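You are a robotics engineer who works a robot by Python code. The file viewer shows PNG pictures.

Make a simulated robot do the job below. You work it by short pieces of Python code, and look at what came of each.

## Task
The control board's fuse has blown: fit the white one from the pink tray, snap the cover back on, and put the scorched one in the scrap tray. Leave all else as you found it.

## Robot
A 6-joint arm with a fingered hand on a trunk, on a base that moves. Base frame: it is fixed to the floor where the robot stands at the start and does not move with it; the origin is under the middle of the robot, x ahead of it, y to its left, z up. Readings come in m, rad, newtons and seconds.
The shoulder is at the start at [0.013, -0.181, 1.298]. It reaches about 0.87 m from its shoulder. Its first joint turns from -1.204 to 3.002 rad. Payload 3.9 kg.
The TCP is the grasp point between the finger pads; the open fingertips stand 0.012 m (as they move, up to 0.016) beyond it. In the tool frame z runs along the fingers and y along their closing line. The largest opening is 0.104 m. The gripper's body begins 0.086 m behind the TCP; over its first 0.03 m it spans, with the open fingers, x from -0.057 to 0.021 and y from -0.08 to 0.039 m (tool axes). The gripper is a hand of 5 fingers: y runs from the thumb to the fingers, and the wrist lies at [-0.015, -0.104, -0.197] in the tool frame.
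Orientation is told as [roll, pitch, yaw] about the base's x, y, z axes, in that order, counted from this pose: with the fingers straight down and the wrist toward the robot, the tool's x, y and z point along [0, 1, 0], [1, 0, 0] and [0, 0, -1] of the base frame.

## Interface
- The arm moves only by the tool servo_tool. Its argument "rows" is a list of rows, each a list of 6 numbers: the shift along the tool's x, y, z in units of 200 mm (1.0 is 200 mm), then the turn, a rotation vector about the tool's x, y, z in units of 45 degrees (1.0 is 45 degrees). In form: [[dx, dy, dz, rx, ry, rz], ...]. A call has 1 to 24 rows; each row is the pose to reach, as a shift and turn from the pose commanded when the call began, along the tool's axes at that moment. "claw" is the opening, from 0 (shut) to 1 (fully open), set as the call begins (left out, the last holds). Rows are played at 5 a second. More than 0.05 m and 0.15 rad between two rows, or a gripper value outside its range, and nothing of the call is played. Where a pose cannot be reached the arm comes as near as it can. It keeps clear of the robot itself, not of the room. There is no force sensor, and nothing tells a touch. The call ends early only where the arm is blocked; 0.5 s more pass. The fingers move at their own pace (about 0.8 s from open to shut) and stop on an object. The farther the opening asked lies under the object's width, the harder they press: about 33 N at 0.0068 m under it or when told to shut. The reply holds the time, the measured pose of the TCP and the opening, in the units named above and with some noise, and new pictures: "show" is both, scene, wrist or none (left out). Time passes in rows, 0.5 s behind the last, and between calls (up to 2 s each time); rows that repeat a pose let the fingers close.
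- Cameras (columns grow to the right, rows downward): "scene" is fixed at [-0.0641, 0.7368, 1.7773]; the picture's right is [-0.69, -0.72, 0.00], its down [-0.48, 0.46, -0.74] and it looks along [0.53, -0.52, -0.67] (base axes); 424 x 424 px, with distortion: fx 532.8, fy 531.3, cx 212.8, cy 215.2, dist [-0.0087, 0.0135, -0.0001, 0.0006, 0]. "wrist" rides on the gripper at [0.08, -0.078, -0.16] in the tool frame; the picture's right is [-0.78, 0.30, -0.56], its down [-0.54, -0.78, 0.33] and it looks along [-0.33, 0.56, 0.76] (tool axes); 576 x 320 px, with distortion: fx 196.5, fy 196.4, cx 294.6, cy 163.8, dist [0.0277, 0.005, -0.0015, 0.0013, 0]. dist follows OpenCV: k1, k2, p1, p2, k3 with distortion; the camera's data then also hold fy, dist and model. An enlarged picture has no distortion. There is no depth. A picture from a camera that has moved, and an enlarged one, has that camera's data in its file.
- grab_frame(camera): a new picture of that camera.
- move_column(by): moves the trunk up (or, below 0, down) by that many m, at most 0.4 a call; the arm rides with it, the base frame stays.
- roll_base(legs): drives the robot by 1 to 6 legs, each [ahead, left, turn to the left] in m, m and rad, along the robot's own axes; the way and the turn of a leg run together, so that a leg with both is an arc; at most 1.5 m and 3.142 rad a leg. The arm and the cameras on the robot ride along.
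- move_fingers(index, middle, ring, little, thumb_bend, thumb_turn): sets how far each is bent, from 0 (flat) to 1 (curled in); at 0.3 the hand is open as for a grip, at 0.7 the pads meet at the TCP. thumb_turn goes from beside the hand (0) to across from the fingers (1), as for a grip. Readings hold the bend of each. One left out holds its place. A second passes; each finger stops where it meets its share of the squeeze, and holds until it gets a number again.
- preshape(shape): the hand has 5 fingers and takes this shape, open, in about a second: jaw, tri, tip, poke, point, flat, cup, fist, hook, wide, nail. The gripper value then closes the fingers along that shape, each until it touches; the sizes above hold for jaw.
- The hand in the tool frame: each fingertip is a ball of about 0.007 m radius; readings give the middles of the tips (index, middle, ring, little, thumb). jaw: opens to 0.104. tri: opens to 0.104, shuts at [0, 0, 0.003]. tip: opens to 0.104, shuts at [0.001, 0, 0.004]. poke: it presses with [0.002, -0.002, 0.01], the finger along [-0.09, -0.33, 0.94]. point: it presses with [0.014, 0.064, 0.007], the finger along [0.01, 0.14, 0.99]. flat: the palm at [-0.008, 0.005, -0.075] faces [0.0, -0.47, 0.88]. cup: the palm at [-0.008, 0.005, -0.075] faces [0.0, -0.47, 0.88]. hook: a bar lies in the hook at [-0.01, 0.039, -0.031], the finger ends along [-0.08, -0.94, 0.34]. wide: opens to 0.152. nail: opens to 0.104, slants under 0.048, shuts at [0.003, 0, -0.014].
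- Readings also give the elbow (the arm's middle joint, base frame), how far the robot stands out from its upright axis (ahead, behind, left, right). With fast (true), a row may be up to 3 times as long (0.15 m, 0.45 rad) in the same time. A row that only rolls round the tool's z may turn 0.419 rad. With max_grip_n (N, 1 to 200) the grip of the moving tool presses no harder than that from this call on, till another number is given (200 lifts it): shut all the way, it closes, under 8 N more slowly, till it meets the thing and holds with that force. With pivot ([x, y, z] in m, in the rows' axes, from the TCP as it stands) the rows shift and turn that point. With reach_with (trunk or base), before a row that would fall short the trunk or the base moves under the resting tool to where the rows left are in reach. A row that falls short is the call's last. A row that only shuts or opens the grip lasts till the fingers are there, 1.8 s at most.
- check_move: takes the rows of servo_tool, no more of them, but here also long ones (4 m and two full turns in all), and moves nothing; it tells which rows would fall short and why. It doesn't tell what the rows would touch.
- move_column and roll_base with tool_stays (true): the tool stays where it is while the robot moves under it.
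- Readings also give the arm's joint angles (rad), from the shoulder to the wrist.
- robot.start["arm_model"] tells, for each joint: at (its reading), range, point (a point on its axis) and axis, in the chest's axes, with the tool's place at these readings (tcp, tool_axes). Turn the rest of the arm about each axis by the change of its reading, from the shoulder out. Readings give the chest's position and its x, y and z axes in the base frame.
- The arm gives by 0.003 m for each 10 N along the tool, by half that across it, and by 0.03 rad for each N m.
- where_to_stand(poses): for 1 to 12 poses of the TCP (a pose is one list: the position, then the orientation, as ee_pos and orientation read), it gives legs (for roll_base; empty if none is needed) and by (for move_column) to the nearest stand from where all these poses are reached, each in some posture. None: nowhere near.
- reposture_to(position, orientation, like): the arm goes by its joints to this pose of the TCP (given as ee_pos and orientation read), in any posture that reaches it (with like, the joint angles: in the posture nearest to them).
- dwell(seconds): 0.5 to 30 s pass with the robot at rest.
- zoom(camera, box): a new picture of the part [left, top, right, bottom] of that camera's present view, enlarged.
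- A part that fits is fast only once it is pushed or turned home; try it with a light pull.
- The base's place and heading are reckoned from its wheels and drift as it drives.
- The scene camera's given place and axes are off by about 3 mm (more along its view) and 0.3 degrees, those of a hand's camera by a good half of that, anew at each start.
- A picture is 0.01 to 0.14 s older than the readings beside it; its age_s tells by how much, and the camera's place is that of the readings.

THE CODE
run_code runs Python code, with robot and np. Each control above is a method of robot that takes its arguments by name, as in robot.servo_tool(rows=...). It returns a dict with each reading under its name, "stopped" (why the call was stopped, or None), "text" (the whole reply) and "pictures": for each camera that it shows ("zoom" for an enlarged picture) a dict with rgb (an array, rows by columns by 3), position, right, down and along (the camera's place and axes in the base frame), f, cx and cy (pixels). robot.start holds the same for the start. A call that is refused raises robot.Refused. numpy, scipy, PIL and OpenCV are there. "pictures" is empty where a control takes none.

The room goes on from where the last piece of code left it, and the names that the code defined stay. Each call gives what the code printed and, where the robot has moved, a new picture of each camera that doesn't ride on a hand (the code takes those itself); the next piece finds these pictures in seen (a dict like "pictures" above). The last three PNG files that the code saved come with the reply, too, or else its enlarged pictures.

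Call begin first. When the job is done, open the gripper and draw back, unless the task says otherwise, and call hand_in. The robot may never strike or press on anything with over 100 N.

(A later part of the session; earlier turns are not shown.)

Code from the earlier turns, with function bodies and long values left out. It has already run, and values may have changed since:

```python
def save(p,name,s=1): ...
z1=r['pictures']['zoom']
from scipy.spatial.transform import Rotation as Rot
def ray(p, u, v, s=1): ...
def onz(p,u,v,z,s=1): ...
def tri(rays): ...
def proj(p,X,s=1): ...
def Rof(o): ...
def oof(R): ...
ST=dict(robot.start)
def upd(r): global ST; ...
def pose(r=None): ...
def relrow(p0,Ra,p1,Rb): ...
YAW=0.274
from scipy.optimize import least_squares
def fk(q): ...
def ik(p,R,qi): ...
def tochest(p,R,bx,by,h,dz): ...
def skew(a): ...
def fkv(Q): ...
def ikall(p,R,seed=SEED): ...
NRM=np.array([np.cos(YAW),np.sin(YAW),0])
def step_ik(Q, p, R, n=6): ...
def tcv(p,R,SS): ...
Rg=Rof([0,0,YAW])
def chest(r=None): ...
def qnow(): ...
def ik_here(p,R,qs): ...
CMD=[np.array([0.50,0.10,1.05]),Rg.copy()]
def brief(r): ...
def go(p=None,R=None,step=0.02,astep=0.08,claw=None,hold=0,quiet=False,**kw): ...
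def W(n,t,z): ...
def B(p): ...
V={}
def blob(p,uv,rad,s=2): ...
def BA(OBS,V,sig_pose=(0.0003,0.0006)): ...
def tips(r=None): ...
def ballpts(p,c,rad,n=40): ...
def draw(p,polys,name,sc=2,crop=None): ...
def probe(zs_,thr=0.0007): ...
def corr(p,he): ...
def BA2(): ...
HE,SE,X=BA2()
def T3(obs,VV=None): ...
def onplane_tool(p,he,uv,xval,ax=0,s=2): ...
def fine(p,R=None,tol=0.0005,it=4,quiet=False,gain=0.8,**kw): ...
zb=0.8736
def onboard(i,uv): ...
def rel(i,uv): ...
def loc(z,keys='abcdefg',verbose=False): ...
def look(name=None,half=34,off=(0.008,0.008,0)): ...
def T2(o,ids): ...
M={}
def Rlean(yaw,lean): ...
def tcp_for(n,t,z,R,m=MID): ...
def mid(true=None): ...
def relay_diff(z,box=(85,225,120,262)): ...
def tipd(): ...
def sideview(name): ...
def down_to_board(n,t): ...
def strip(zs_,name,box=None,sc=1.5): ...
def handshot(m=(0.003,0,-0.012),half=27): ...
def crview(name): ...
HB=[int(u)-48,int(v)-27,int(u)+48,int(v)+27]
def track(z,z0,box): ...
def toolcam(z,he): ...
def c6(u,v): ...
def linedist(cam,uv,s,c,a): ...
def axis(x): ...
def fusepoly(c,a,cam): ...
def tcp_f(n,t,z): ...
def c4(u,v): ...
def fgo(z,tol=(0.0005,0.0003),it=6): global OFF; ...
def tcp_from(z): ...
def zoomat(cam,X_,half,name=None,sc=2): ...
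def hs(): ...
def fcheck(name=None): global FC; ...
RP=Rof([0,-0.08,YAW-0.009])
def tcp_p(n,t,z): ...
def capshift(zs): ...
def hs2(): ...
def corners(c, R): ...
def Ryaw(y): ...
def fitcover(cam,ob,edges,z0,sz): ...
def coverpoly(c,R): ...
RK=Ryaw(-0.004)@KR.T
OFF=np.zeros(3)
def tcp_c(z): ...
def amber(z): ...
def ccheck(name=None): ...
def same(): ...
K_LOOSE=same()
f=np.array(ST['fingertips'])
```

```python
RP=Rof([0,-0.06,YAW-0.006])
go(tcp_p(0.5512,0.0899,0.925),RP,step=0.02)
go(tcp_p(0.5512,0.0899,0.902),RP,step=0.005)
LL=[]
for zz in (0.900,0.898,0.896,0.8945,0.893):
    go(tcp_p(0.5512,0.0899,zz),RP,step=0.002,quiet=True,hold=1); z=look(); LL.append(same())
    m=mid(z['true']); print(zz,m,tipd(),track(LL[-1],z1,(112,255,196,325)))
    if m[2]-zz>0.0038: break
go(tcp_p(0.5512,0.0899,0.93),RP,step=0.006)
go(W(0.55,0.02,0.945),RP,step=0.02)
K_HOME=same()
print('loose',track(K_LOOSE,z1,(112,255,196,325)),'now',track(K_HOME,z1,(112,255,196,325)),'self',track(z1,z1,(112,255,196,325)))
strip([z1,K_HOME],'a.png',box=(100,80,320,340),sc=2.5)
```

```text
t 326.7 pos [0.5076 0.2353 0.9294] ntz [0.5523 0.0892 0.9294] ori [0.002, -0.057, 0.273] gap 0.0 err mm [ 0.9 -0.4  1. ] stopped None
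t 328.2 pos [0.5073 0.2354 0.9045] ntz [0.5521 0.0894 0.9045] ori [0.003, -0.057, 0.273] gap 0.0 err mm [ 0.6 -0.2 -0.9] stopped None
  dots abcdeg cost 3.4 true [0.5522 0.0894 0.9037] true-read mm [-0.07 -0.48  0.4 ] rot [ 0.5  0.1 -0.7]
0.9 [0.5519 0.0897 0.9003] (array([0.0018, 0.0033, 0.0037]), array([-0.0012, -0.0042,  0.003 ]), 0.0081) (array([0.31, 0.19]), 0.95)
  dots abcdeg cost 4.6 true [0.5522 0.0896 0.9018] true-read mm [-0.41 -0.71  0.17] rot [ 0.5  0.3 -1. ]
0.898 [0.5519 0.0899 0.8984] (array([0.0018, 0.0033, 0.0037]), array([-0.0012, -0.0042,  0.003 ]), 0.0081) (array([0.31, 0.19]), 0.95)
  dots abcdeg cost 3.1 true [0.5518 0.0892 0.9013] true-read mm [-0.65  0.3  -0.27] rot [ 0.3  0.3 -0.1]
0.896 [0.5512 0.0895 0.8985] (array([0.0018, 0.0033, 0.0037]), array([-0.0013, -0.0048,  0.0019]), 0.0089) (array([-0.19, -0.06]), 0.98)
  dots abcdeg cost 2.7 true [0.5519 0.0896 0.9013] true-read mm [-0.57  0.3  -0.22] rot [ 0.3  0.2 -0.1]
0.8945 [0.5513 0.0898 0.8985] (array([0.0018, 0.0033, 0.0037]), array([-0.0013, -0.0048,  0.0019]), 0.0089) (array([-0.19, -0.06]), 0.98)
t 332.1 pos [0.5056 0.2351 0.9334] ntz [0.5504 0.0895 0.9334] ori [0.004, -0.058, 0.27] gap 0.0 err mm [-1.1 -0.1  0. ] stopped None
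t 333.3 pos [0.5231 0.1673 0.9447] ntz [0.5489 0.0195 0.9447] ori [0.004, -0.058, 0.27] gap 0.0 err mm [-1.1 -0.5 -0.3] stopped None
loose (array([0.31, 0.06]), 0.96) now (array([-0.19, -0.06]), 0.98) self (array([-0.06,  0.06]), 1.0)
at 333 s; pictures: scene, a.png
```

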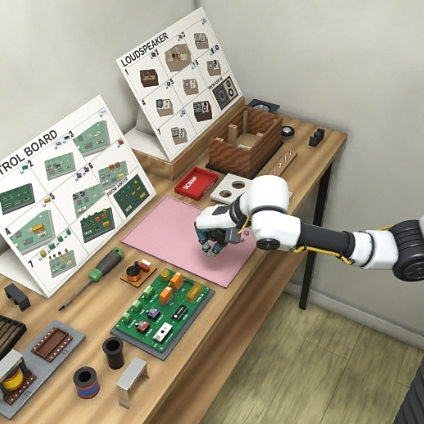

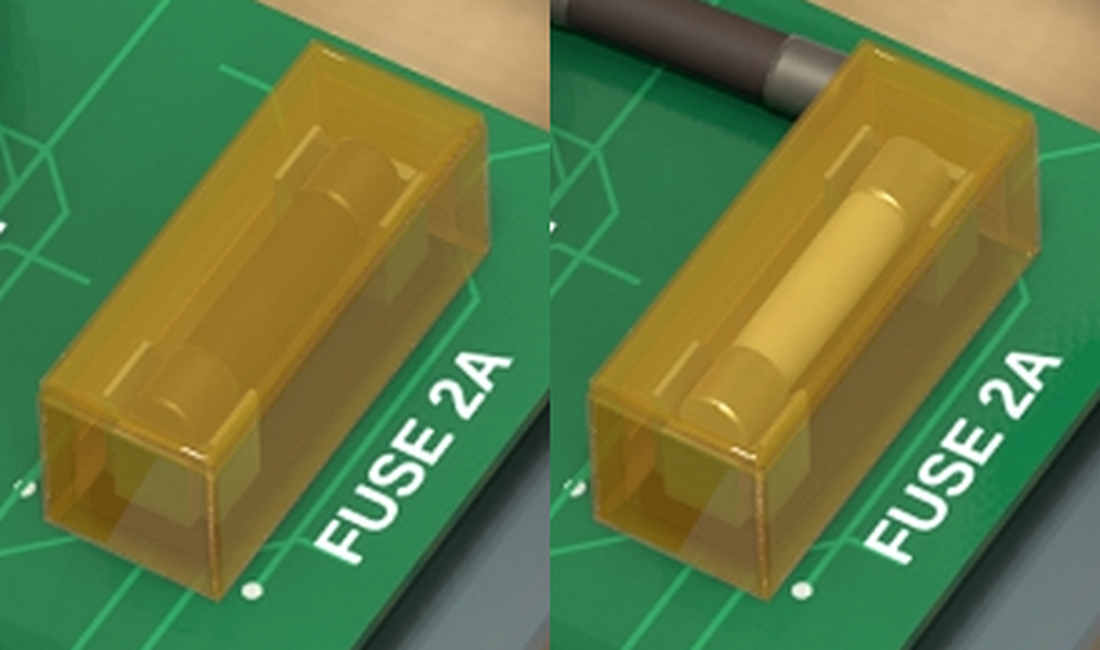

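```python
r=go(claw=0.21,hold=6)
go(W(0.5505,0.0895,0.92),RP,step=0.02)
go(W(0.5505,0.0895,0.8895),RP,step=0.005); z=look()
r=go(claw=0,max_grip_n=1.2,hold=8); print(tipd()); A=same(); z=look()
go(W(0.5505,0.0895,0.8922),RP,step=0.001,hold=2); z=look(); Bq=same()
print(track(A,z1,(112,255,196,325)),track(Bq,z1,(112,255,196,325)))
r=go(claw=0.21,hold=6)
go(W(0.5505,0.0895,0.935),RP,step=0.006)
go(W(0.54,0.03,0.98),Rg,step=0.02)
Cq=same(); print(track(Cq,z1,(112,255,196,325)))
strip([z1,A,Bq,Cq],'a.png',box=(60,80,340,340),sc=1.8)
```

```text
t 335.5 pos [0.5232 0.167  0.9448] ntz [0.5489 0.0192 0.9448] ori [0.004, -0.058, 0.27] gap 0.0226 err mm [-1.1 -0.8 -0.2] stopped None
t 336.8 pos [0.5053 0.2357 0.9193] ntz [0.5502 0.0902 0.9193] ori [0.002, -0.058, 0.271] gap 0.0226 err mm [-0.3  0.7 -0.7] stopped None
t 338.6 pos [0.5051 0.2353 0.8898] ntz [0.5499 0.0899 0.8898] ori [0.005, -0.059, 0.272] gap 0.0226 err mm [-0.6  0.4  0.3] stopped None
  dots abcdeg cost 2.6 true [0.5505 0.0897 0.8895] true-read mm [ 0.27 -0.59  0.17] rot [-0.2  0.   0.2]
t 340.9 pos [0.5051 0.2354 0.89  ] ntz [0.55   0.0899 0.89  ] ori [0.005, -0.059, 0.272] gap 0.0145 err mm [-0.5  0.4  0.5] stopped None
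(array([-0.0004,  0.015 ,  0.0046]), array([-0.0002, -0.0147,  0.0025]), 0.0298)
  dots abcde cost 2.8 true [0.5506 0.0898 0.8896] true-read mm [ 0.27 -0.63  0.23] rot [-0.   0.1 -0.1]
t 342.0 pos [0.5052 0.2359 0.891 ] ntz [0.5502 0.0904 0.891 ] ori [0.005, -0.057, 0.27] gap 0.0144 err mm [-0.3  0.9 -1.2] stopped None
  dots abcdeg cost 2.9 true [0.5507 0.0894 0.8918] true-read mm [ 0.   -0.64 -0.32] rot [-0.1  0.3 -0.2]
(array([-0.31, -0.06]), 0.96) (array([-0.31, -0.06]), 0.96)
t 344.2 pos [0.5044 0.2356 0.8922] ntz [0.5493 0.0903 0.8922] ori [0.004, -0.06, 0.271] gap 0.0204 err mm [-1.2  0.8  0. ] stopped None
t 346.2 pos [0.5052 0.2351 0.9361] ntz [0.55   0.0896 0.9361] ori [0.004, -0.059, 0.271] gap 0.0204 err mm [-0.5  0.1  1.1] stopped None
t 347.5 pos [0.5119 0.1742 0.9807] ntz [0.5399 0.0292 0.9807] ori [0.002, -0.001, 0.27] gap 0.0204 err mm [-0.1 -0.8  0.7] stopped None
(array([-0.19, -0.06]), 0.98)
at 347 s; pictures: scene, a.png
```

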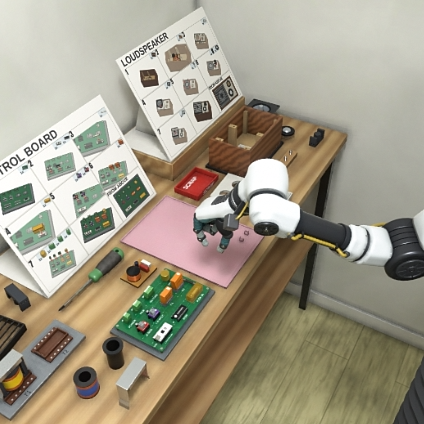

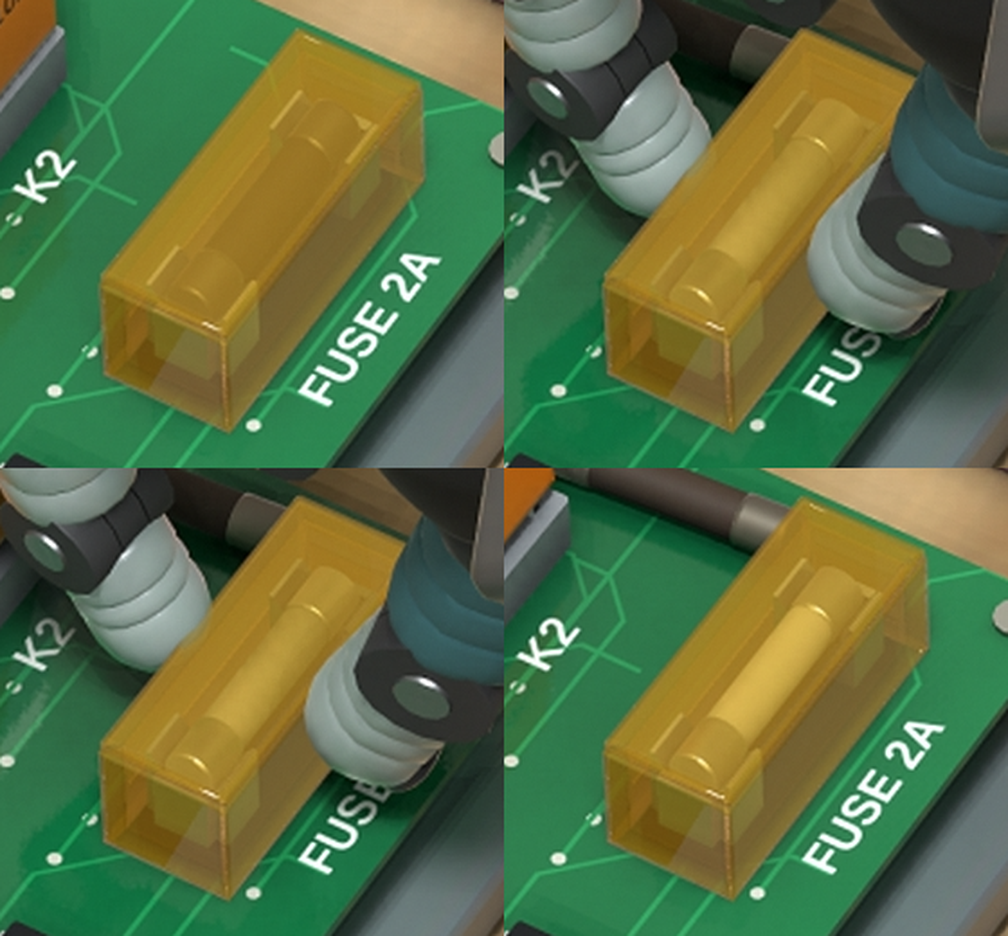

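```python
def resync():
    CMD[0],CMD[1]=pose()
def drive(x,y,h,**kw):
    x0,y0,h0=ST['robot x, y, heading']; d=Rot.from_euler('z',-h0).as_matrix()@np.array([x-x0,y-y0,0])
    r=upd(robot.roll_base(legs=[[float(d[0]),float(d[1]),0],[0,0,float(h-h0)]],**kw)); print(r['stopped'],r['robot x, y, heading'],B(r['ee_pos']),r['orientation']); resync(); return r
STAND0=list(ST['robot x, y, heading'])
go(W(0.52,0.03,1.01),Rg,step=0.02)
r=drive(-0.089,0.318,0.45); print(r['text'])
```

```text
t 348.4 pos [0.4926 0.17   1.0105] ntz [0.5202 0.0304 1.0105] ori [0.002, 0.001, 0.27] gap 0.0204 err mm [0.2 0.4 0.5] stopped None
None [-0.0805, 0.3104, 0.459] [0.585  0.0924 1.011 ] [0.001, 0.002, -0.159]
time_s: 352.3
ee_pos: [0.5382, 0.2473, 1.011]
orientation: [0.001, 0.002, -0.159]
finger_gap: 0.0204
shape: tip
bend: [0.6, 0.93, 0.95, 0.96, 0.62, 1.0]
fingertips: [[0.0001, 0.0186, 0.0034], [-0.0092, -0.0039, -0.0468], [-0.0248, -0.0067, -0.0555], [-0.0375, -0.0075, -0.0618], [0.0005, -0.0187, 0.0035]]
joint angles: [0.456, 0.145, 0.0, 1.74, -0.213, -1.642, 0.517]
elbow: [0.1774, 0.1883, 1.037]
trunk travel left (down, up): [-0.424, 0.034]
robot x, y, heading: [-0.0805, 0.3104, 0.459]
stands out: [0.571, 0.301, 0.284, 0.399]
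chest position: [-0.1068, 0.2983, 1.3221]
chest axes: [[0.896, 0.444, -0.005], [-0.444, 0.896, 0.0024], [0.0055, 0.0001, 1.0]]
at 352 s; pictures: scene
```

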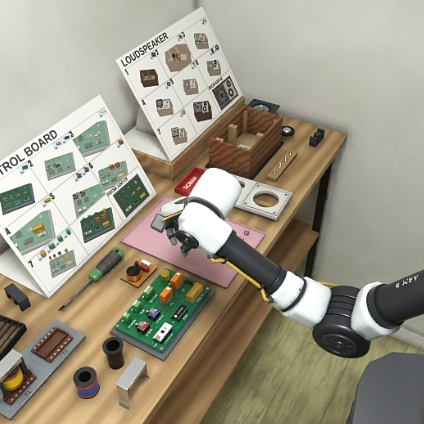

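```python
GR=np.eye(3); GT=np.zeros(3)
def upd(r):
    global ST
    if 'ee_pos' in r:
        r=dict(r); r['raw']=(r['ee_pos'],r['orientation'])
        r['ee_pos']=list(GR@np.array(r['ee_pos'])+GT); r['orientation']=[round(float(x),4) for x in oof(GR@Rof(r['orientation']))]
        if 'chest position' in r:
            r['chest position']=list(GR@np.array(r['chest position'])+GT); r['chest axes']=(GR@np.array(r['chest axes']).T).T
        ST=r
    return r
def gpic(p):
    p=dict(p); p['position']=GR@p['position']+GT
    for a in ('right','down','along'): p[a]=GR@p[a]
    return p
def zoomat(cam,X_,half,name=None,sc=2):
    p=robot.grab_frame(camera=cam)['pictures'][cam]
    if cam=='wrist': p=gpic(p)
    u,v=proj(p,X_); H_,Wd=p['rgb'].shape[:2]; hv=half; hu=int(round(half*Wd/H_))
    u=int(round(min(max(u,hu),Wd-hu))); v=int(round(min(max(v,hv),H_-hv)))
    z=robot.zoom(camera=cam,box=[u-hu,v-hv,u+hu,v+hv])['pictures']['zoom']
    if cam=='wrist': z=gpic(z); z['tcp']=tcp_from(z)
    else: z['tcp']=pose()
    if name: save(z,name,sc)
    return z
def hs():
    z=gpic(robot.zoom(camera='wrist',box=HB)['pictures']['zoom']); z['tcp']=tcp_from(z); return z
for k,(n,t,z,y) in zip([40,41],[(0.60,0.05,0.96,-0.5),(0.52,0.03,0.96,-1.2)]):
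    R=Rof([0,0,YAW+y]); print(ik_here(W(n,t,z),R,qnow())[:4])
    go(W(n,t,z),R,step=0.02,astep=0.1,hold=3)
    V[k]=zoomat('wrist',W(0.565,0.10,0.875),45); pc=corr(V[k],HE)
    draw(V[k],[(pc,[X[j]],(255,0,0)) for j in 'abcdefgs'],'v%d.png'%k)
    print({j:proj(pc,X[j],2).round(0).tolist() for j in 'abcdefgs'})
```

```text
(array([ 0.4073,  0.2496,  1.5816, -0.1429, -1.4666,  0.6258]), 2.295581884681005e-16, 0.5405610201723241, 0.1320645849134725)
t 353.9 pos [0.5638 0.2116 0.9585] ntz [0.6    0.0512 0.9585] ori [-0.002, 0.003, -0.226] gap 0.0204 err mm [ 0.   1.2 -1.5] stopped None
{'a': [449.0, 347.0], 'b': [493.0, 504.0], 'c': [481.0, 219.0], 'd': [519.0, 253.0], 'e': [526.0, 161.0], 'f': [55.0, 391.0], 'g': [125.0, 379.0], 's': [815.0, 480.0]}
(array([ 0.3337,  0.169 ,  1.6688, -0.4809, -1.8131,  1.1812]), 2.524454841206492e-16, 0.19400809749727776, 0.1327160623957438)
t 355.9 pos [0.4921 0.1704 0.959 ] ntz [0.5199 0.0309 0.959 ] ori [-0.001, 0.003, -0.925] gap 0.0204 err mm [-0.1  0.9 -1. ] stopped None
{'a': [463.0, 407.0], 'b': [610.0, 482.0], 'c': [403.0, 295.0], 'd': [467.0, 295.0], 'e': [407.0, 222.0], 'f': [84.0, 699.0], 'g': [149.0, 644.0], 's': [890.0, 275.0]}
at 356 s; pictures: scene, v40.png, v41.png
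```

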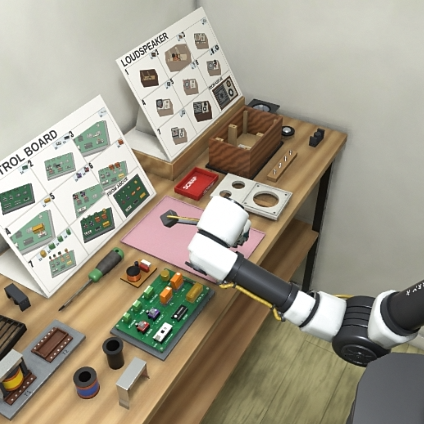

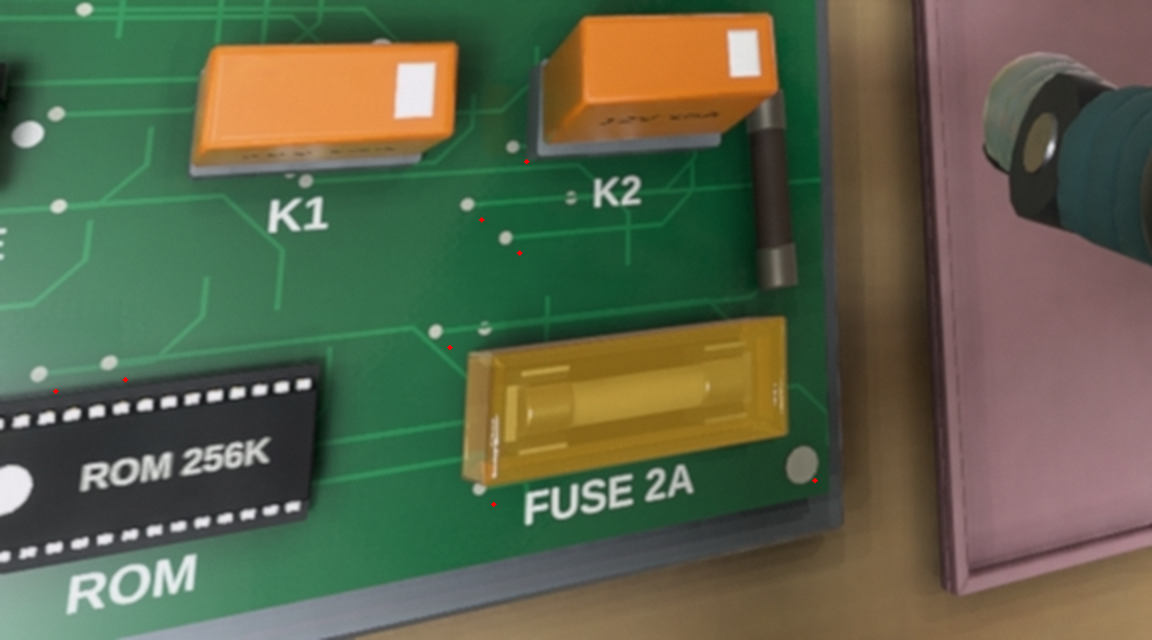

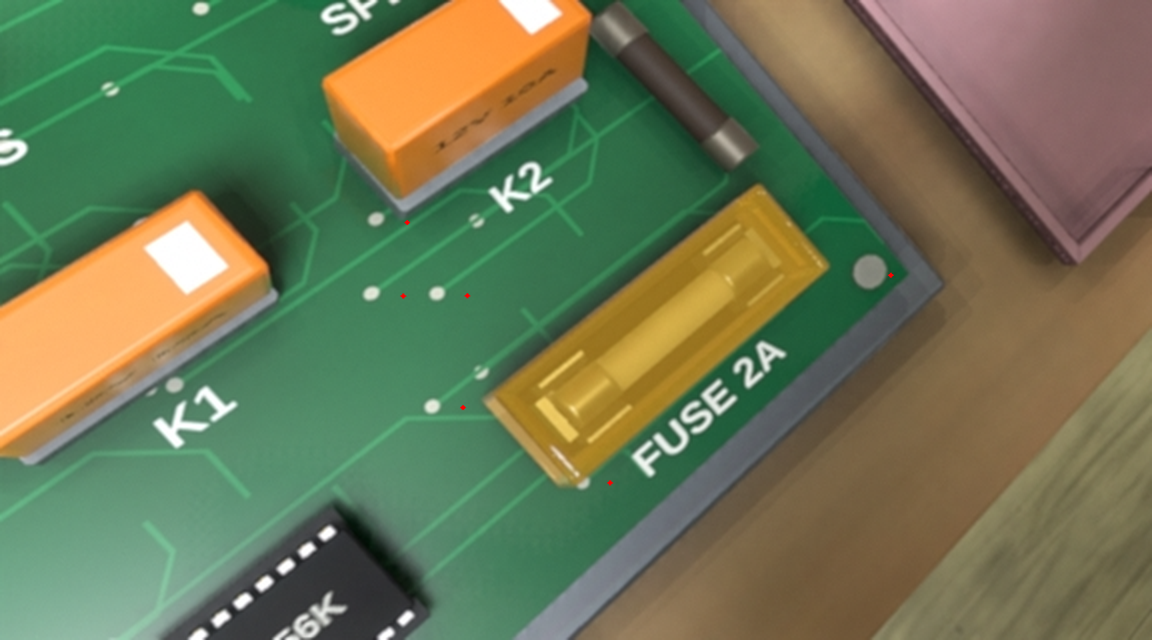

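```python
def register(ob):
    global GR,GT
    c0=W(0.565,0.10,zb)
    def f(x):
        Rz=Rot.from_euler('z',x[3]).as_matrix(); r=[]
        for i,d in ob.items():
            pc=corr(V[i],HE)
            for k,uv in d.items(): r+=list((proj(pc,Rz@(X[k]-c0)+c0+x[:3],2)-uv)/3)
        return np.r_[r,x[2]/0.0004]
    r=least_squares(f,np.zeros(4),x_scale=1e-3); print(B(r.x[:3])*1000,r.x[3],r.fun.round(1))
    Rz=Rot.from_euler('z',r.x[3]).as_matrix()
    dR=Rz.T; dT=c0-Rz.T@(c0+r.x[:3])
    GR,GT=dR@GR,dR@GT+dT
    CMD[0],CMD[1]=dR@CMD[0]+dT,dR@CMD[1]
register({40:dict(a=(435,331),c=(467,204),d=(505,238),e=(513,147),f=(39,374),g=(109,362),s=(801,465)),41:dict(a=(432,406),c=(371,293),d=(437,293),e=(376,219),s=(869,271))})
go(W(0.56,0.05,0.96),Rof([0,0,YAW-1.4]),step=0.02,astep=0.1)
r=upd(robot.preshape(shape='nail')); r=go(claw=0.11,hold=8,max_grip_n=5); print(tipd())
RN=Rof([0,0,YAW-np.pi/2+0.03])
print(ik_here(tcp_for(0.574,0.065,0.881,RN),RN,qnow()))
go(tcp_for(0.574,0.065,0.935,RN),RN,step=0.015,astep=0.1,hold=2)
V[42]=look('a.png',half=45,off=(0.015,-0.01,0.01)); print(mid(V[42]['true']))
zs=zoomat('scene',W(0.575,0.07,0.90),36,'b.png')
```

```text
[ 2.6365  2.2298 -0.0214] 0.0035563993052398846 [-0.4 -0.3 -0.4 -0.4 -0.3 -0.6 -0.7 -0.7 -0.9 -0.3 -0.8 -0.1  0.2 -0.5  0.9 -0.1  1.   0.1  0.8 -0.   0.7  0.1  0.3  0.1 -0.1]
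t 357.6 pos [0.526  0.2018 0.9602] ntz [0.561  0.052  0.9602] ori [-0.003, -0.001, -1.1236] gap 0.0204 err mm [1.  2.  0.2] stopped None
t 362.1 pos [0.5261 0.2016 0.9603] ntz [0.561  0.0517 0.9603] ori [-0.003, -0.001, -1.1236] gap 0.0118 err mm [1.  1.7 0.3] stopped None
(array([ 0.0032,  0.0126, -0.0132]), array([ 0.0015, -0.0142, -0.0149]), 0.0269)
(array([ 0.5614,  0.0447,  1.0068, -0.6021, -1.6435,  1.678 ]), 1.277845594696454e-16, 0.36363439408937204, 0.10012749406335113, array([0.1903, 0.2313, 1.0585]))
t 363.3 pos [0.5331 0.2186 0.9201] ntz [0.5723 0.0662 0.9201] ori [0.004, 0.004, -1.2686] gap 0.0118 err mm [ 1.1  1.  -0.4] stopped None
  dots acde cost 0.8 true [0.5719 0.0666 0.9202] true-read mm [ 0.07 -0.11 -0.03] rot [-0.  -0.   0.1]
[0.5742 0.0674 0.9343]
at 363 s; pictures: scene, a.png, b.png
```

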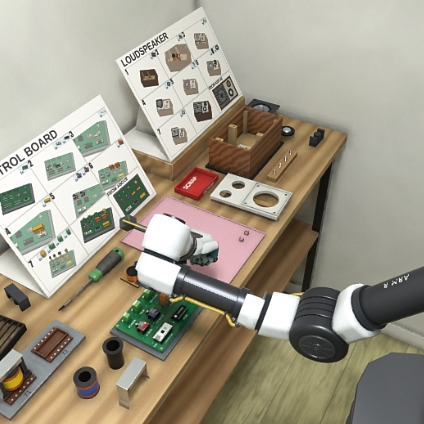

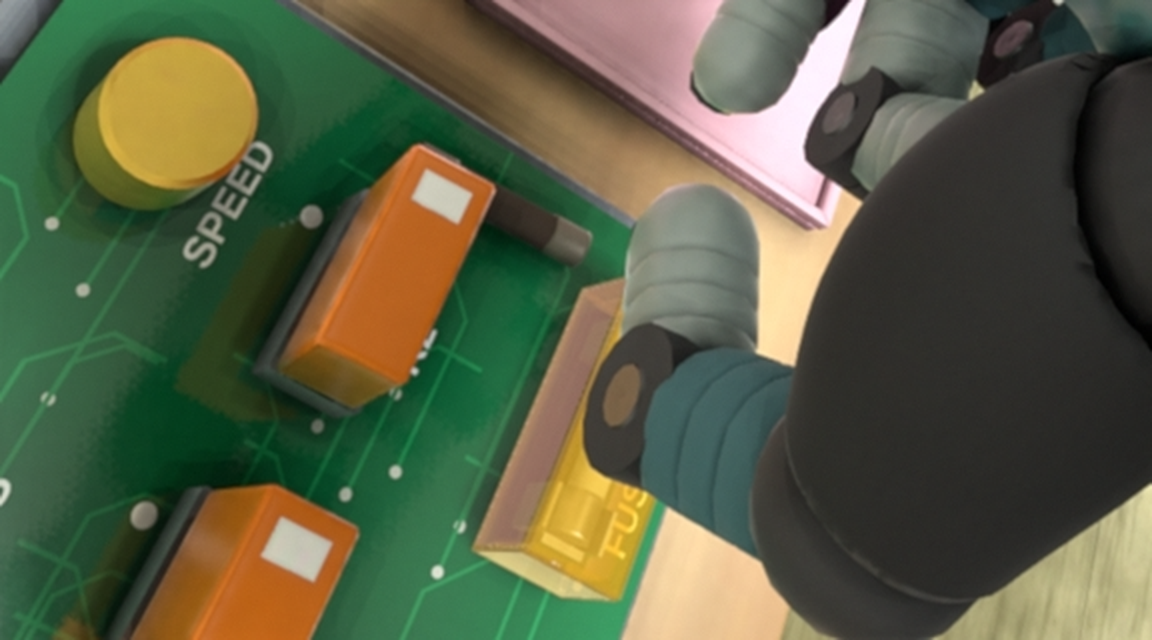

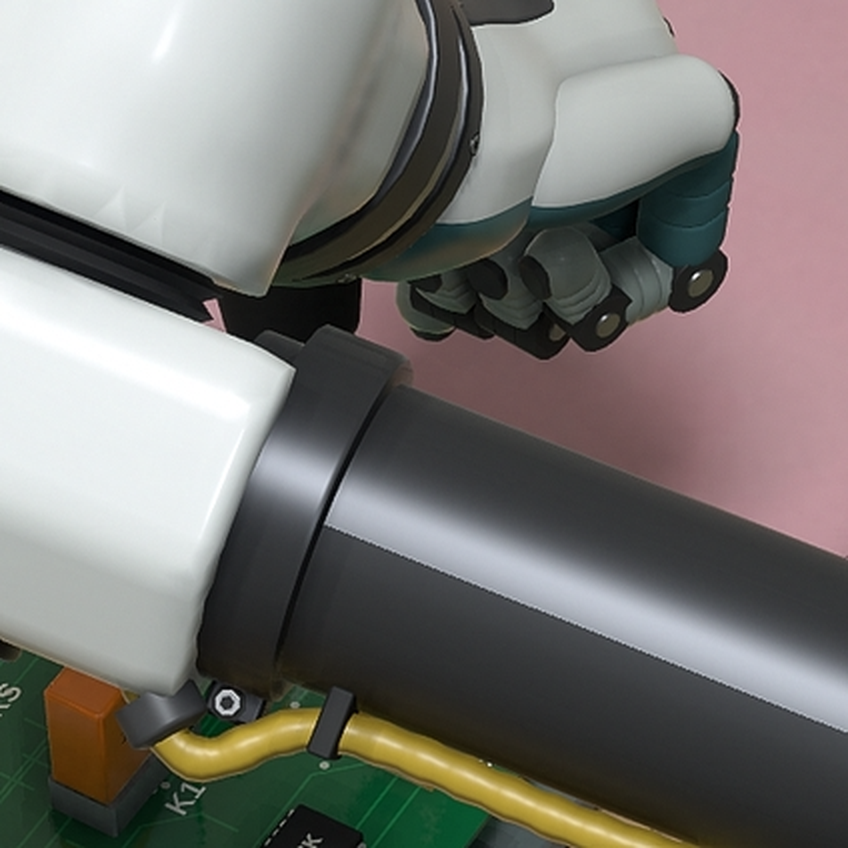

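```python
RN=Rot.from_rotvec(-0.03*NRM).as_matrix()@Rof([0,0,YAW-np.pi/2+0.02])
MID=np.array([0.0024,-0.0008,-0.014])
def tf(n,t,z): return tcp_for(n,t,z,RN,MID)
def nview(name):
    z=zoomat('wrist',W(0.578,0.085,0.88),40); ok=loc(z,keys='acde',verbose=True)
    pc=z.get('cam',corr(z,HE)); print('  mid',mid(z.get('true',z['tcp'])),tipd())
    draw(z,[(pc,[M['endA'],M['endB']],(255,0,0))]+[(pc,[X[j]],(255,0,0)) for j in 'acde'],name); return z
go(tf(0.574,0.0655,0.905),RN,step=0.006); z=nview('a.png')
go(tf(0.574,0.0655,0.893),RN,step=0.004); z=nview('b.png')
go(tf(0.574,0.0655,0.886),RN,step=0.003); z=nview('c.png')
```

```text
t 364.6 pos [0.5336 0.2177 0.8884] ntz [0.5726 0.0652 0.8884] ori [0.003, -0.03, -1.2746] gap 0.0118 err mm [ 0.9  1.  -2.6] stopped None
  dots cde cost 75.6 true [0.5718 0.0648 0.8885] true-read mm [-0.65 -0.4  -0.58] rot [-0.   0.2  0.8]
  mid [0.5741 0.066  0.9025] (array([ 0.0032,  0.0126, -0.0132]), array([ 0.0015, -0.0142, -0.0149]), 0.0269)
t 365.7 pos [0.533  0.2171 0.8775] ntz [0.5718 0.0648 0.8775] ori [0.003, -0.03, -1.2746] gap 0.0118 err mm [ 0.2  0.5 -1.5] stopped None
  dots cd cost 56.8 true [0.5711 0.0649 0.8772] true-read mm [-0.28 -0.63 -0.4 ] rot [ 0.2 -0.2 -1. ]
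  mid [0.5733 0.0661 0.8913] (array([ 0.0032,  0.0126, -0.0132]), array([ 0.0015, -0.0142, -0.0149]), 0.0269)
t 366.6 pos [0.5344 0.2172 0.8722] ntz [0.5732 0.0645 0.8722] ori [0.003, -0.03, -1.2726] gap 0.0118 err mm [1.6 0.3 0.2] stopped None
  mid [0.5743 0.0664 0.8843] (array([ 0.0032,  0.0126, -0.0132]), array([ 0.0015, -0.0142, -0.0149]), 0.0269)
at 367 s; pictures: scene, a.png, b.png, c.png
```

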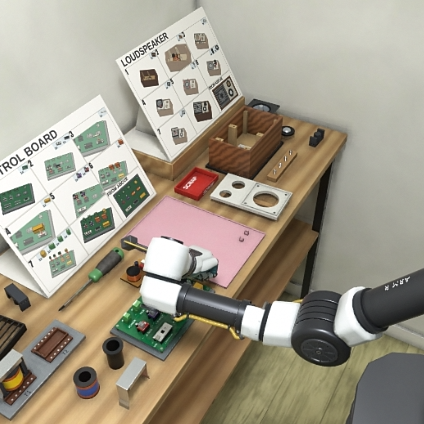

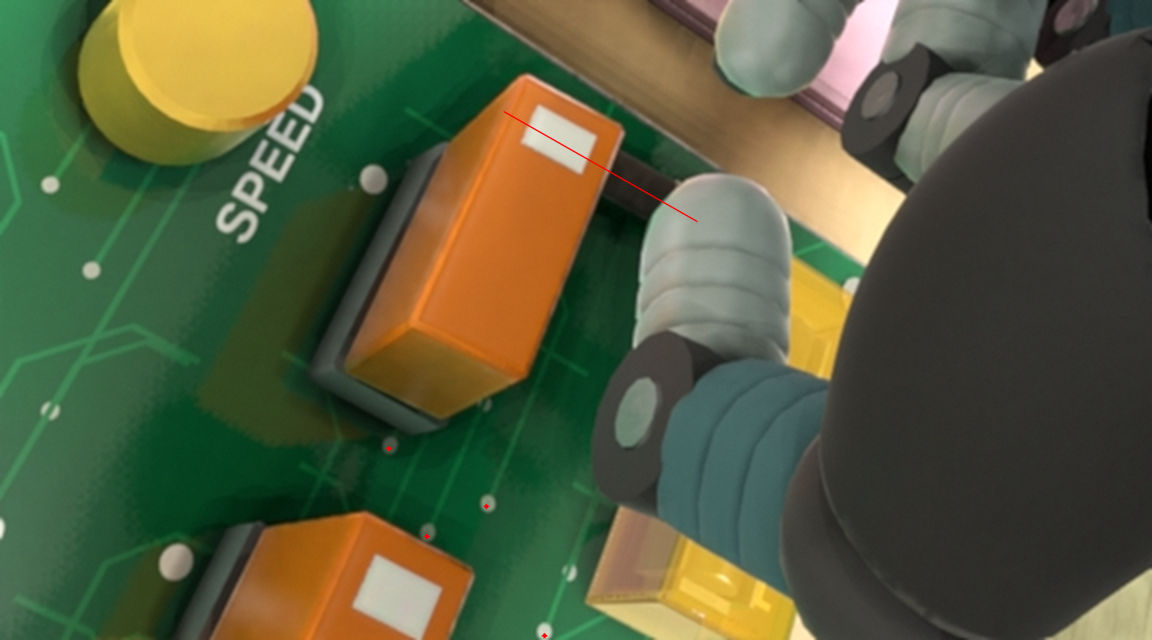

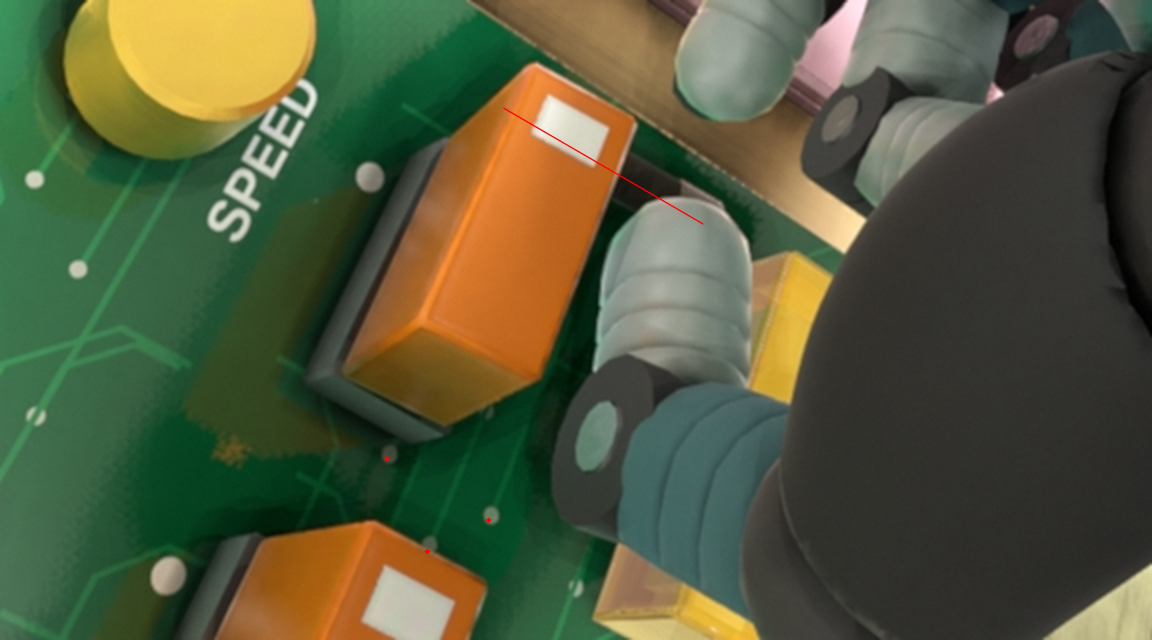

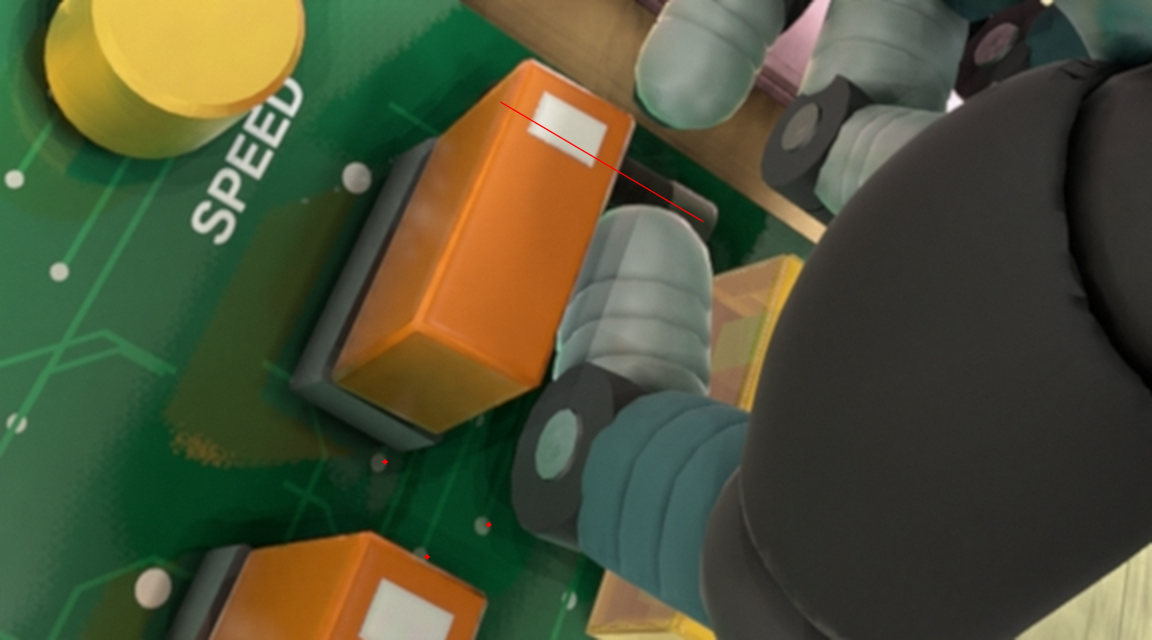

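```python
for zz in (0.883,0.8815,0.880,0.879,0.878):
    go(tf(0.574,0.0652,zz),RN,step=0.003,quiet=True); m=mid(); print(zz,m,tipd(),ST['orientation'])
    if zz<0.8812 and m[2]-zz>0.0013: break
L=[hs()]
r=go(claw=0,max_grip_n=5,hold=5); print(mid(),tipd()); L.append(hs())
go(tf(0.574,0.0652,0.8875),RN,step=0.008); print(mid(),tipd()); L.append(hs())
r=upd(robot.dwell(seconds=1.5)); print(mid(),tipd()); L.append(hs())
strip(L,'a.png',box=(200,0,500,220),sc=1.8)
```

```text
0.883 [0.5738 0.0657 0.8816] (array([ 0.0032,  0.0126, -0.0132]), array([ 0.0015, -0.0142, -0.0149]), 0.0269) [0.003, -0.03, -1.2726]
0.8815 [0.5755 0.0651 0.8806] (array([ 0.0032,  0.0126, -0.0132]), array([ 0.0015, -0.0142, -0.0149]), 0.0269) [0.002, -0.025, -1.2726]
0.88 [0.5744 0.0664 0.8804] (array([ 0.0032,  0.0126, -0.0132]), array([ 0.0015, -0.0142, -0.0149]), 0.0269) [0.005, -0.029, -1.2726]
0.879 [0.5744 0.0663 0.8804] (array([ 0.0032,  0.0126, -0.0132]), array([ 0.0015, -0.0142, -0.0149]), 0.0269) [0.004, -0.027, -1.2736]
t 370.3 pos [0.5332 0.2179 0.8659] ntz [0.5722 0.0655 0.8659] ori [0.005, -0.027, -1.2726] gap 0.002 err mm [0.6 1.6 0.9] stopped None
[0.576  0.0674 0.8808] (array([ 0.0042,  0.0059, -0.0133]), array([ 0.0036, -0.0088, -0.0165]), 0.0151)
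t 371.1 pos [0.5338 0.2166 0.8738] ntz [0.5725 0.064  0.8738] ori [0.002, -0.026, -1.2736] gap 0.0022 err mm [0.9 0.1 0.3] stopped None
[0.5764 0.066  0.8887] (array([ 0.0042,  0.0059, -0.0133]), array([ 0.0036, -0.0088, -0.0165]), 0.0151)
[0.5765 0.0657 0.8887] (array([ 0.0042,  0.0059, -0.0133]), array([ 0.0036, -0.0088, -0.0165]), 0.0151)
at 373 s; pictures: scene, a.png
```

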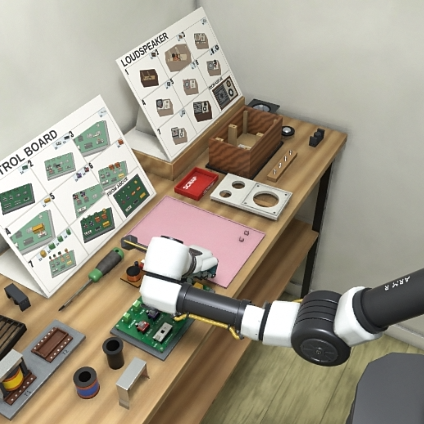

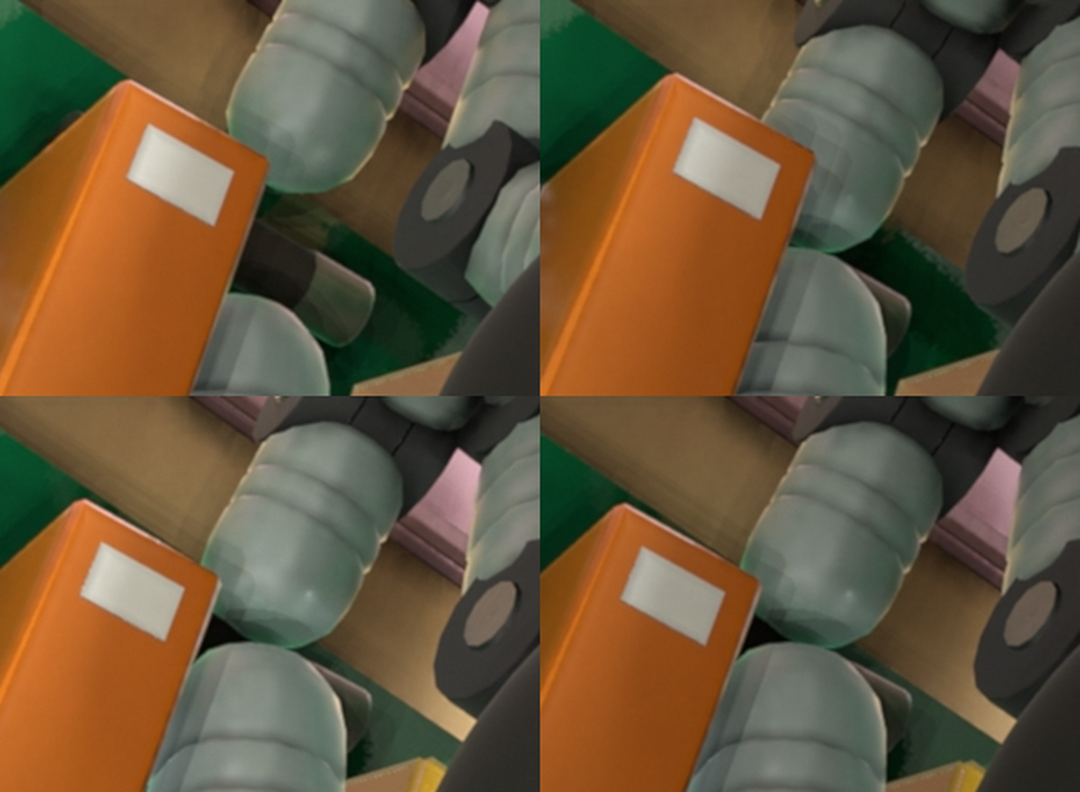

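```python
r=upd(robot.dwell(seconds=2.5)); print(tipd()); L=[hs()]
# plan the way
q=qnow()
for p,y in [((0.574,0.0652,0.92),-1.55),((0.60,0.0,0.92),-1.2),((0.62,-0.04,0.90),-0.7),((0.62,-0.04,0.88),-0.3)]:
    R=Rof([0,0,YAW+y]); k=ik_here(tcp_for(*p,R,MID),R,q); q=k[0]; print(p,y,q.round(2),round(k[1],4),round(k[2],2),round(k[3],3))
if tipd()[2]>0.0145:
    go(tf(0.574,0.0652,0.92),RN,step=0.008); print(tipd())
    R=Rof([0,0,YAW-1.2]); go(tcp_for(0.60,0.0,0.92,R,MID),R,step=0.02,astep=0.1); print(tipd())
    R=Rof([0,0,YAW-0.5]); go(tcp_for(0.62,-0.04,0.88,R,MID),R,step=0.012,astep=0.1); print(tipd()); L.append(hs())
strip(L,'a.png',box=(150,0,500,220),sc=1.6)
zs=zoomat('scene',W(0.62,-0.04,0.88),22,'b.png')
```

```text
(array([ 0.0046,  0.0065, -0.0141]), array([ 0.0017, -0.0103, -0.0162]), 0.0172)
(0.574, 0.0652, 0.92) -1.55 [ 0.58  0.05  1.11 -0.61 -1.75  1.61] 0.0 0.26 0.11
(0.6, 0.0, 0.92) -1.2 [ 0.52  0.21  1.17 -0.43 -1.52  1.28] 0.0 0.49 0.112
(0.62, -0.04, 0.9) -0.7 [ 0.45  0.36  1.2  -0.13 -1.2   0.82] 0.0 0.77 0.111
(0.62, -0.04, 0.88) -0.3 [ 0.39  0.44  1.21  0.18 -1.03  0.39] 0.0 0.84 0.109
t 377.0 pos [0.5341 0.2173 0.9026] ntz [0.5729 0.0647 0.9026] ori [0.002, -0.026, -1.2726] gap 0.001 err mm [ 1.3  0.7 -3.4] stopped None
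(array([ 0.0046,  0.0065, -0.0141]), array([ 0.003 , -0.0101, -0.015 ]), 0.0167)
t 378.8 pos [0.576  0.161  0.9038] ntz [ 0.598  -0.0008  0.9038] ori [-0.002, 0.0, -0.9286] gap 0.001 err mm [-0.   0.8 -2.2] stopped None
(array([ 0.0046,  0.0065, -0.0141]), array([ 0.003 , -0.0101, -0.015 ]), 0.0167)
t 380.8 pos [0.6083 0.1283 0.8664] ntz [ 0.6204 -0.0411  0.8664] ori [0.0, -0.003, -0.2266] gap 0.001 err mm [0.8 1.4 0.4] stopped None
(array([ 0.0046,  0.0065, -0.0141]), array([ 0.003 , -0.0101, -0.015 ]), 0.0167)
at 381 s; pictures: scene, a.png, b.png
```

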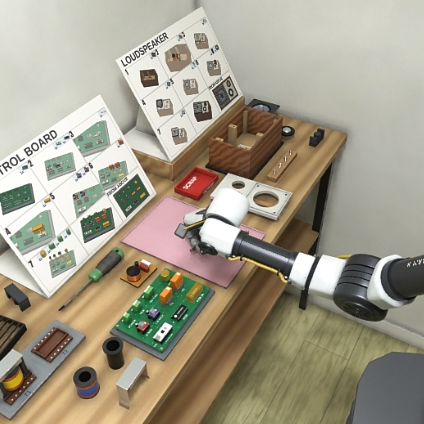

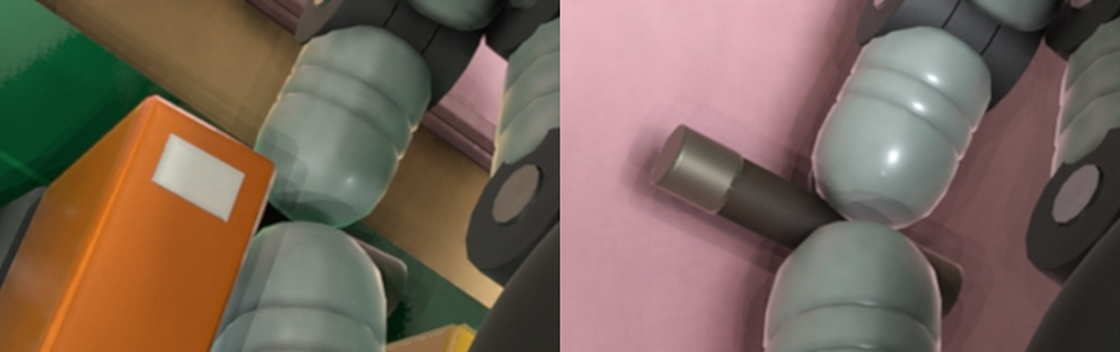

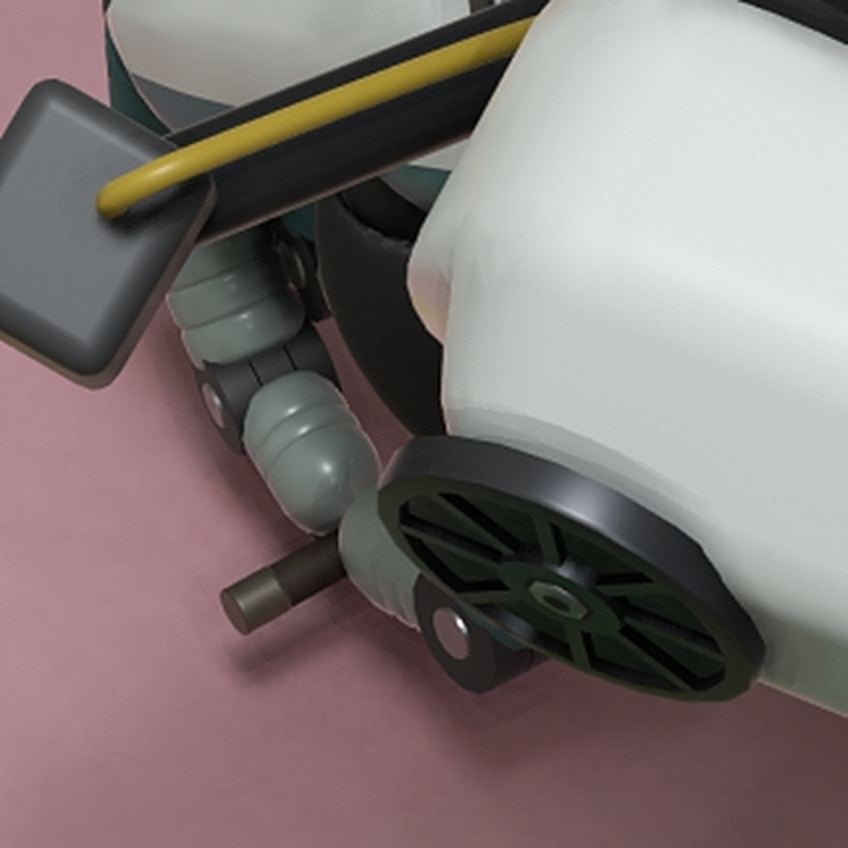

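```python
zt_=robot.zoom(camera='scene',box=[160,135,250,225])['pictures']['zoom']; save(zt_,'a.png',2); SZ=zt_
r=gpic(robot.grab_frame(camera='wrist')['pictures']['wrist']); save(r,'b.png',2); WZ=r
```

```text
at 381 s; pictures: a.png, b.png
```

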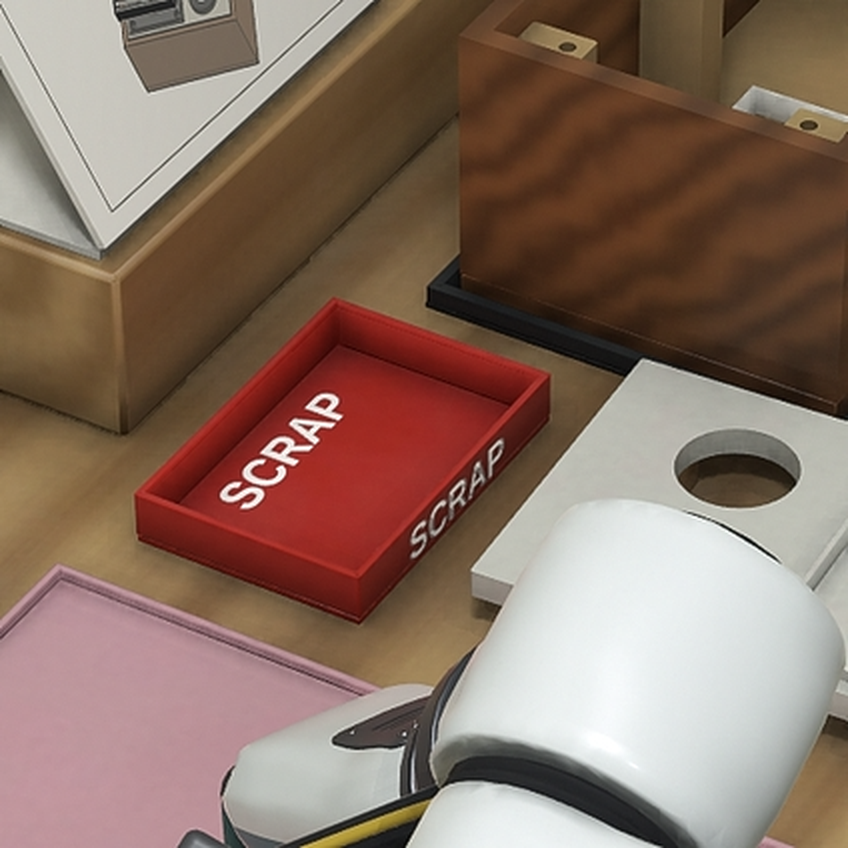

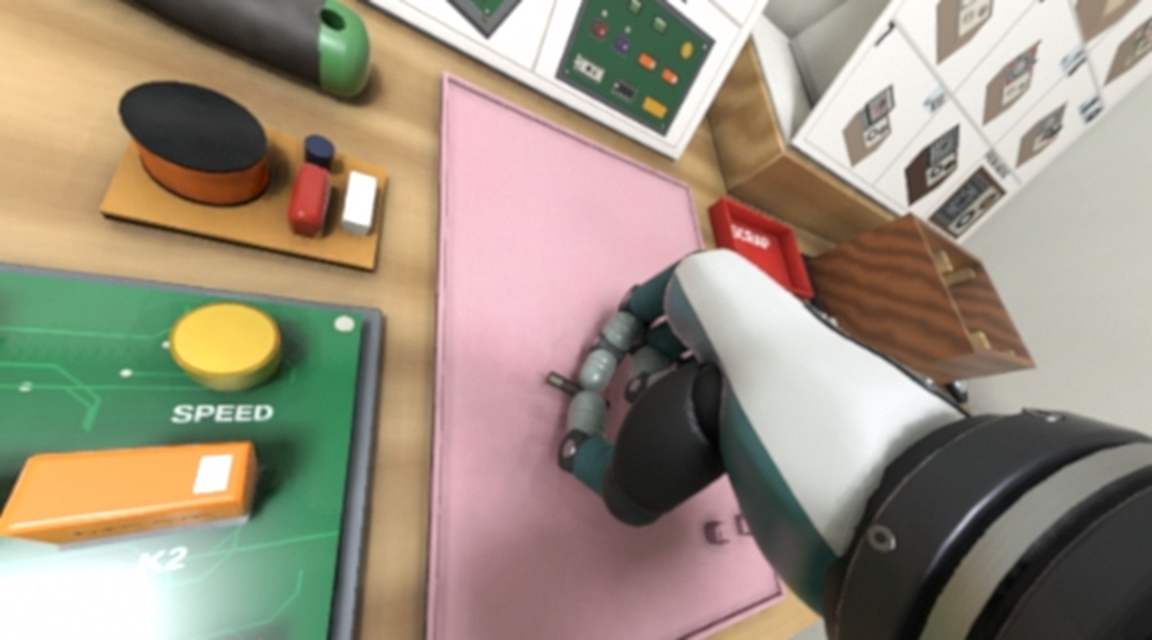

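```python
sc=corr(SZ,SE)
def vert(bot,top,z0=0.851):
    b=onz(sc,*bot,z0,2); zs_=np.linspace(z0,z0+0.2,801); d=[np.linalg.norm(proj(sc,[b[0],b[1],z],2)-top) for z in zs_]
    return B(b),round(zs_[int(np.argmin(d))],4)
print('scrap near',vert((359,622),(358,577)),vert((137,538),(135,494)),vert((549,418),(550,374)))
for uv in [(358,577),(135,494),(333,297),(550,374)]: print(B(onz(sc,*uv,0.869,2)))
print('riser',vert((124,434),(116,280)))
print('box',vert((461,292),(459,36),0.855))
print('baffle',B(onz(sc,471,573,0.875,2)),B(onz(sc,641,359,0.875,2)))
print('wrist check',[tri([ray(sc,*a,2),ray(corr(WZ,HE),*b,2)]) for a,b in [((135,494),(722,196)),((333,297),(794,226)),((550,374),(814,297)),((459,36),(912,213)),((59,565),(690,185))]])
```

```text
scrap near (array([ 0.7225, -0.2076,  0.851 ]), np.float64(0.8678)) (array([ 0.798 , -0.2078,  0.851 ]), np.float64(0.8672)) (array([ 0.7221, -0.3168,  0.851 ]), np.float64(0.8675))
[ 0.7217 -0.2063  0.869 ]
[ 0.7967 -0.2062  0.869 ]
[ 0.7966 -0.3157  0.869 ]
[ 0.721  -0.3152  0.869 ]
riser (array([ 0.828 , -0.2469,  0.851 ]), np.float64(0.9078))
box (array([ 0.774 , -0.3535,  0.855 ]), np.float64(0.9485))
baffle [ 0.6912 -0.2175  0.875 ] [ 0.6974 -0.3281  0.875 ]
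wrist check [(array([0.8256, 0.0144, 0.8659]), [0.0002100845051017059, 0.00021008450510170756]), (array([ 0.849 , -0.0859,  0.872 ]), [0.00037543800604932534, 0.00037543800604895113]), (array([ 0.7781, -0.1087,  0.8685]), [0.0014017221922035792, 0.0014017221922034632]), (array([ 0.8389, -0.1315,  0.9484]), [0.0018929230409915863, 0.0018929230409915484]), (array([0.825 , 0.0444, 0.8572]), [0.00030285286222257854, 0.00030285286222251435])]
at 381 s; pictures: none, as the robot has not moved
```

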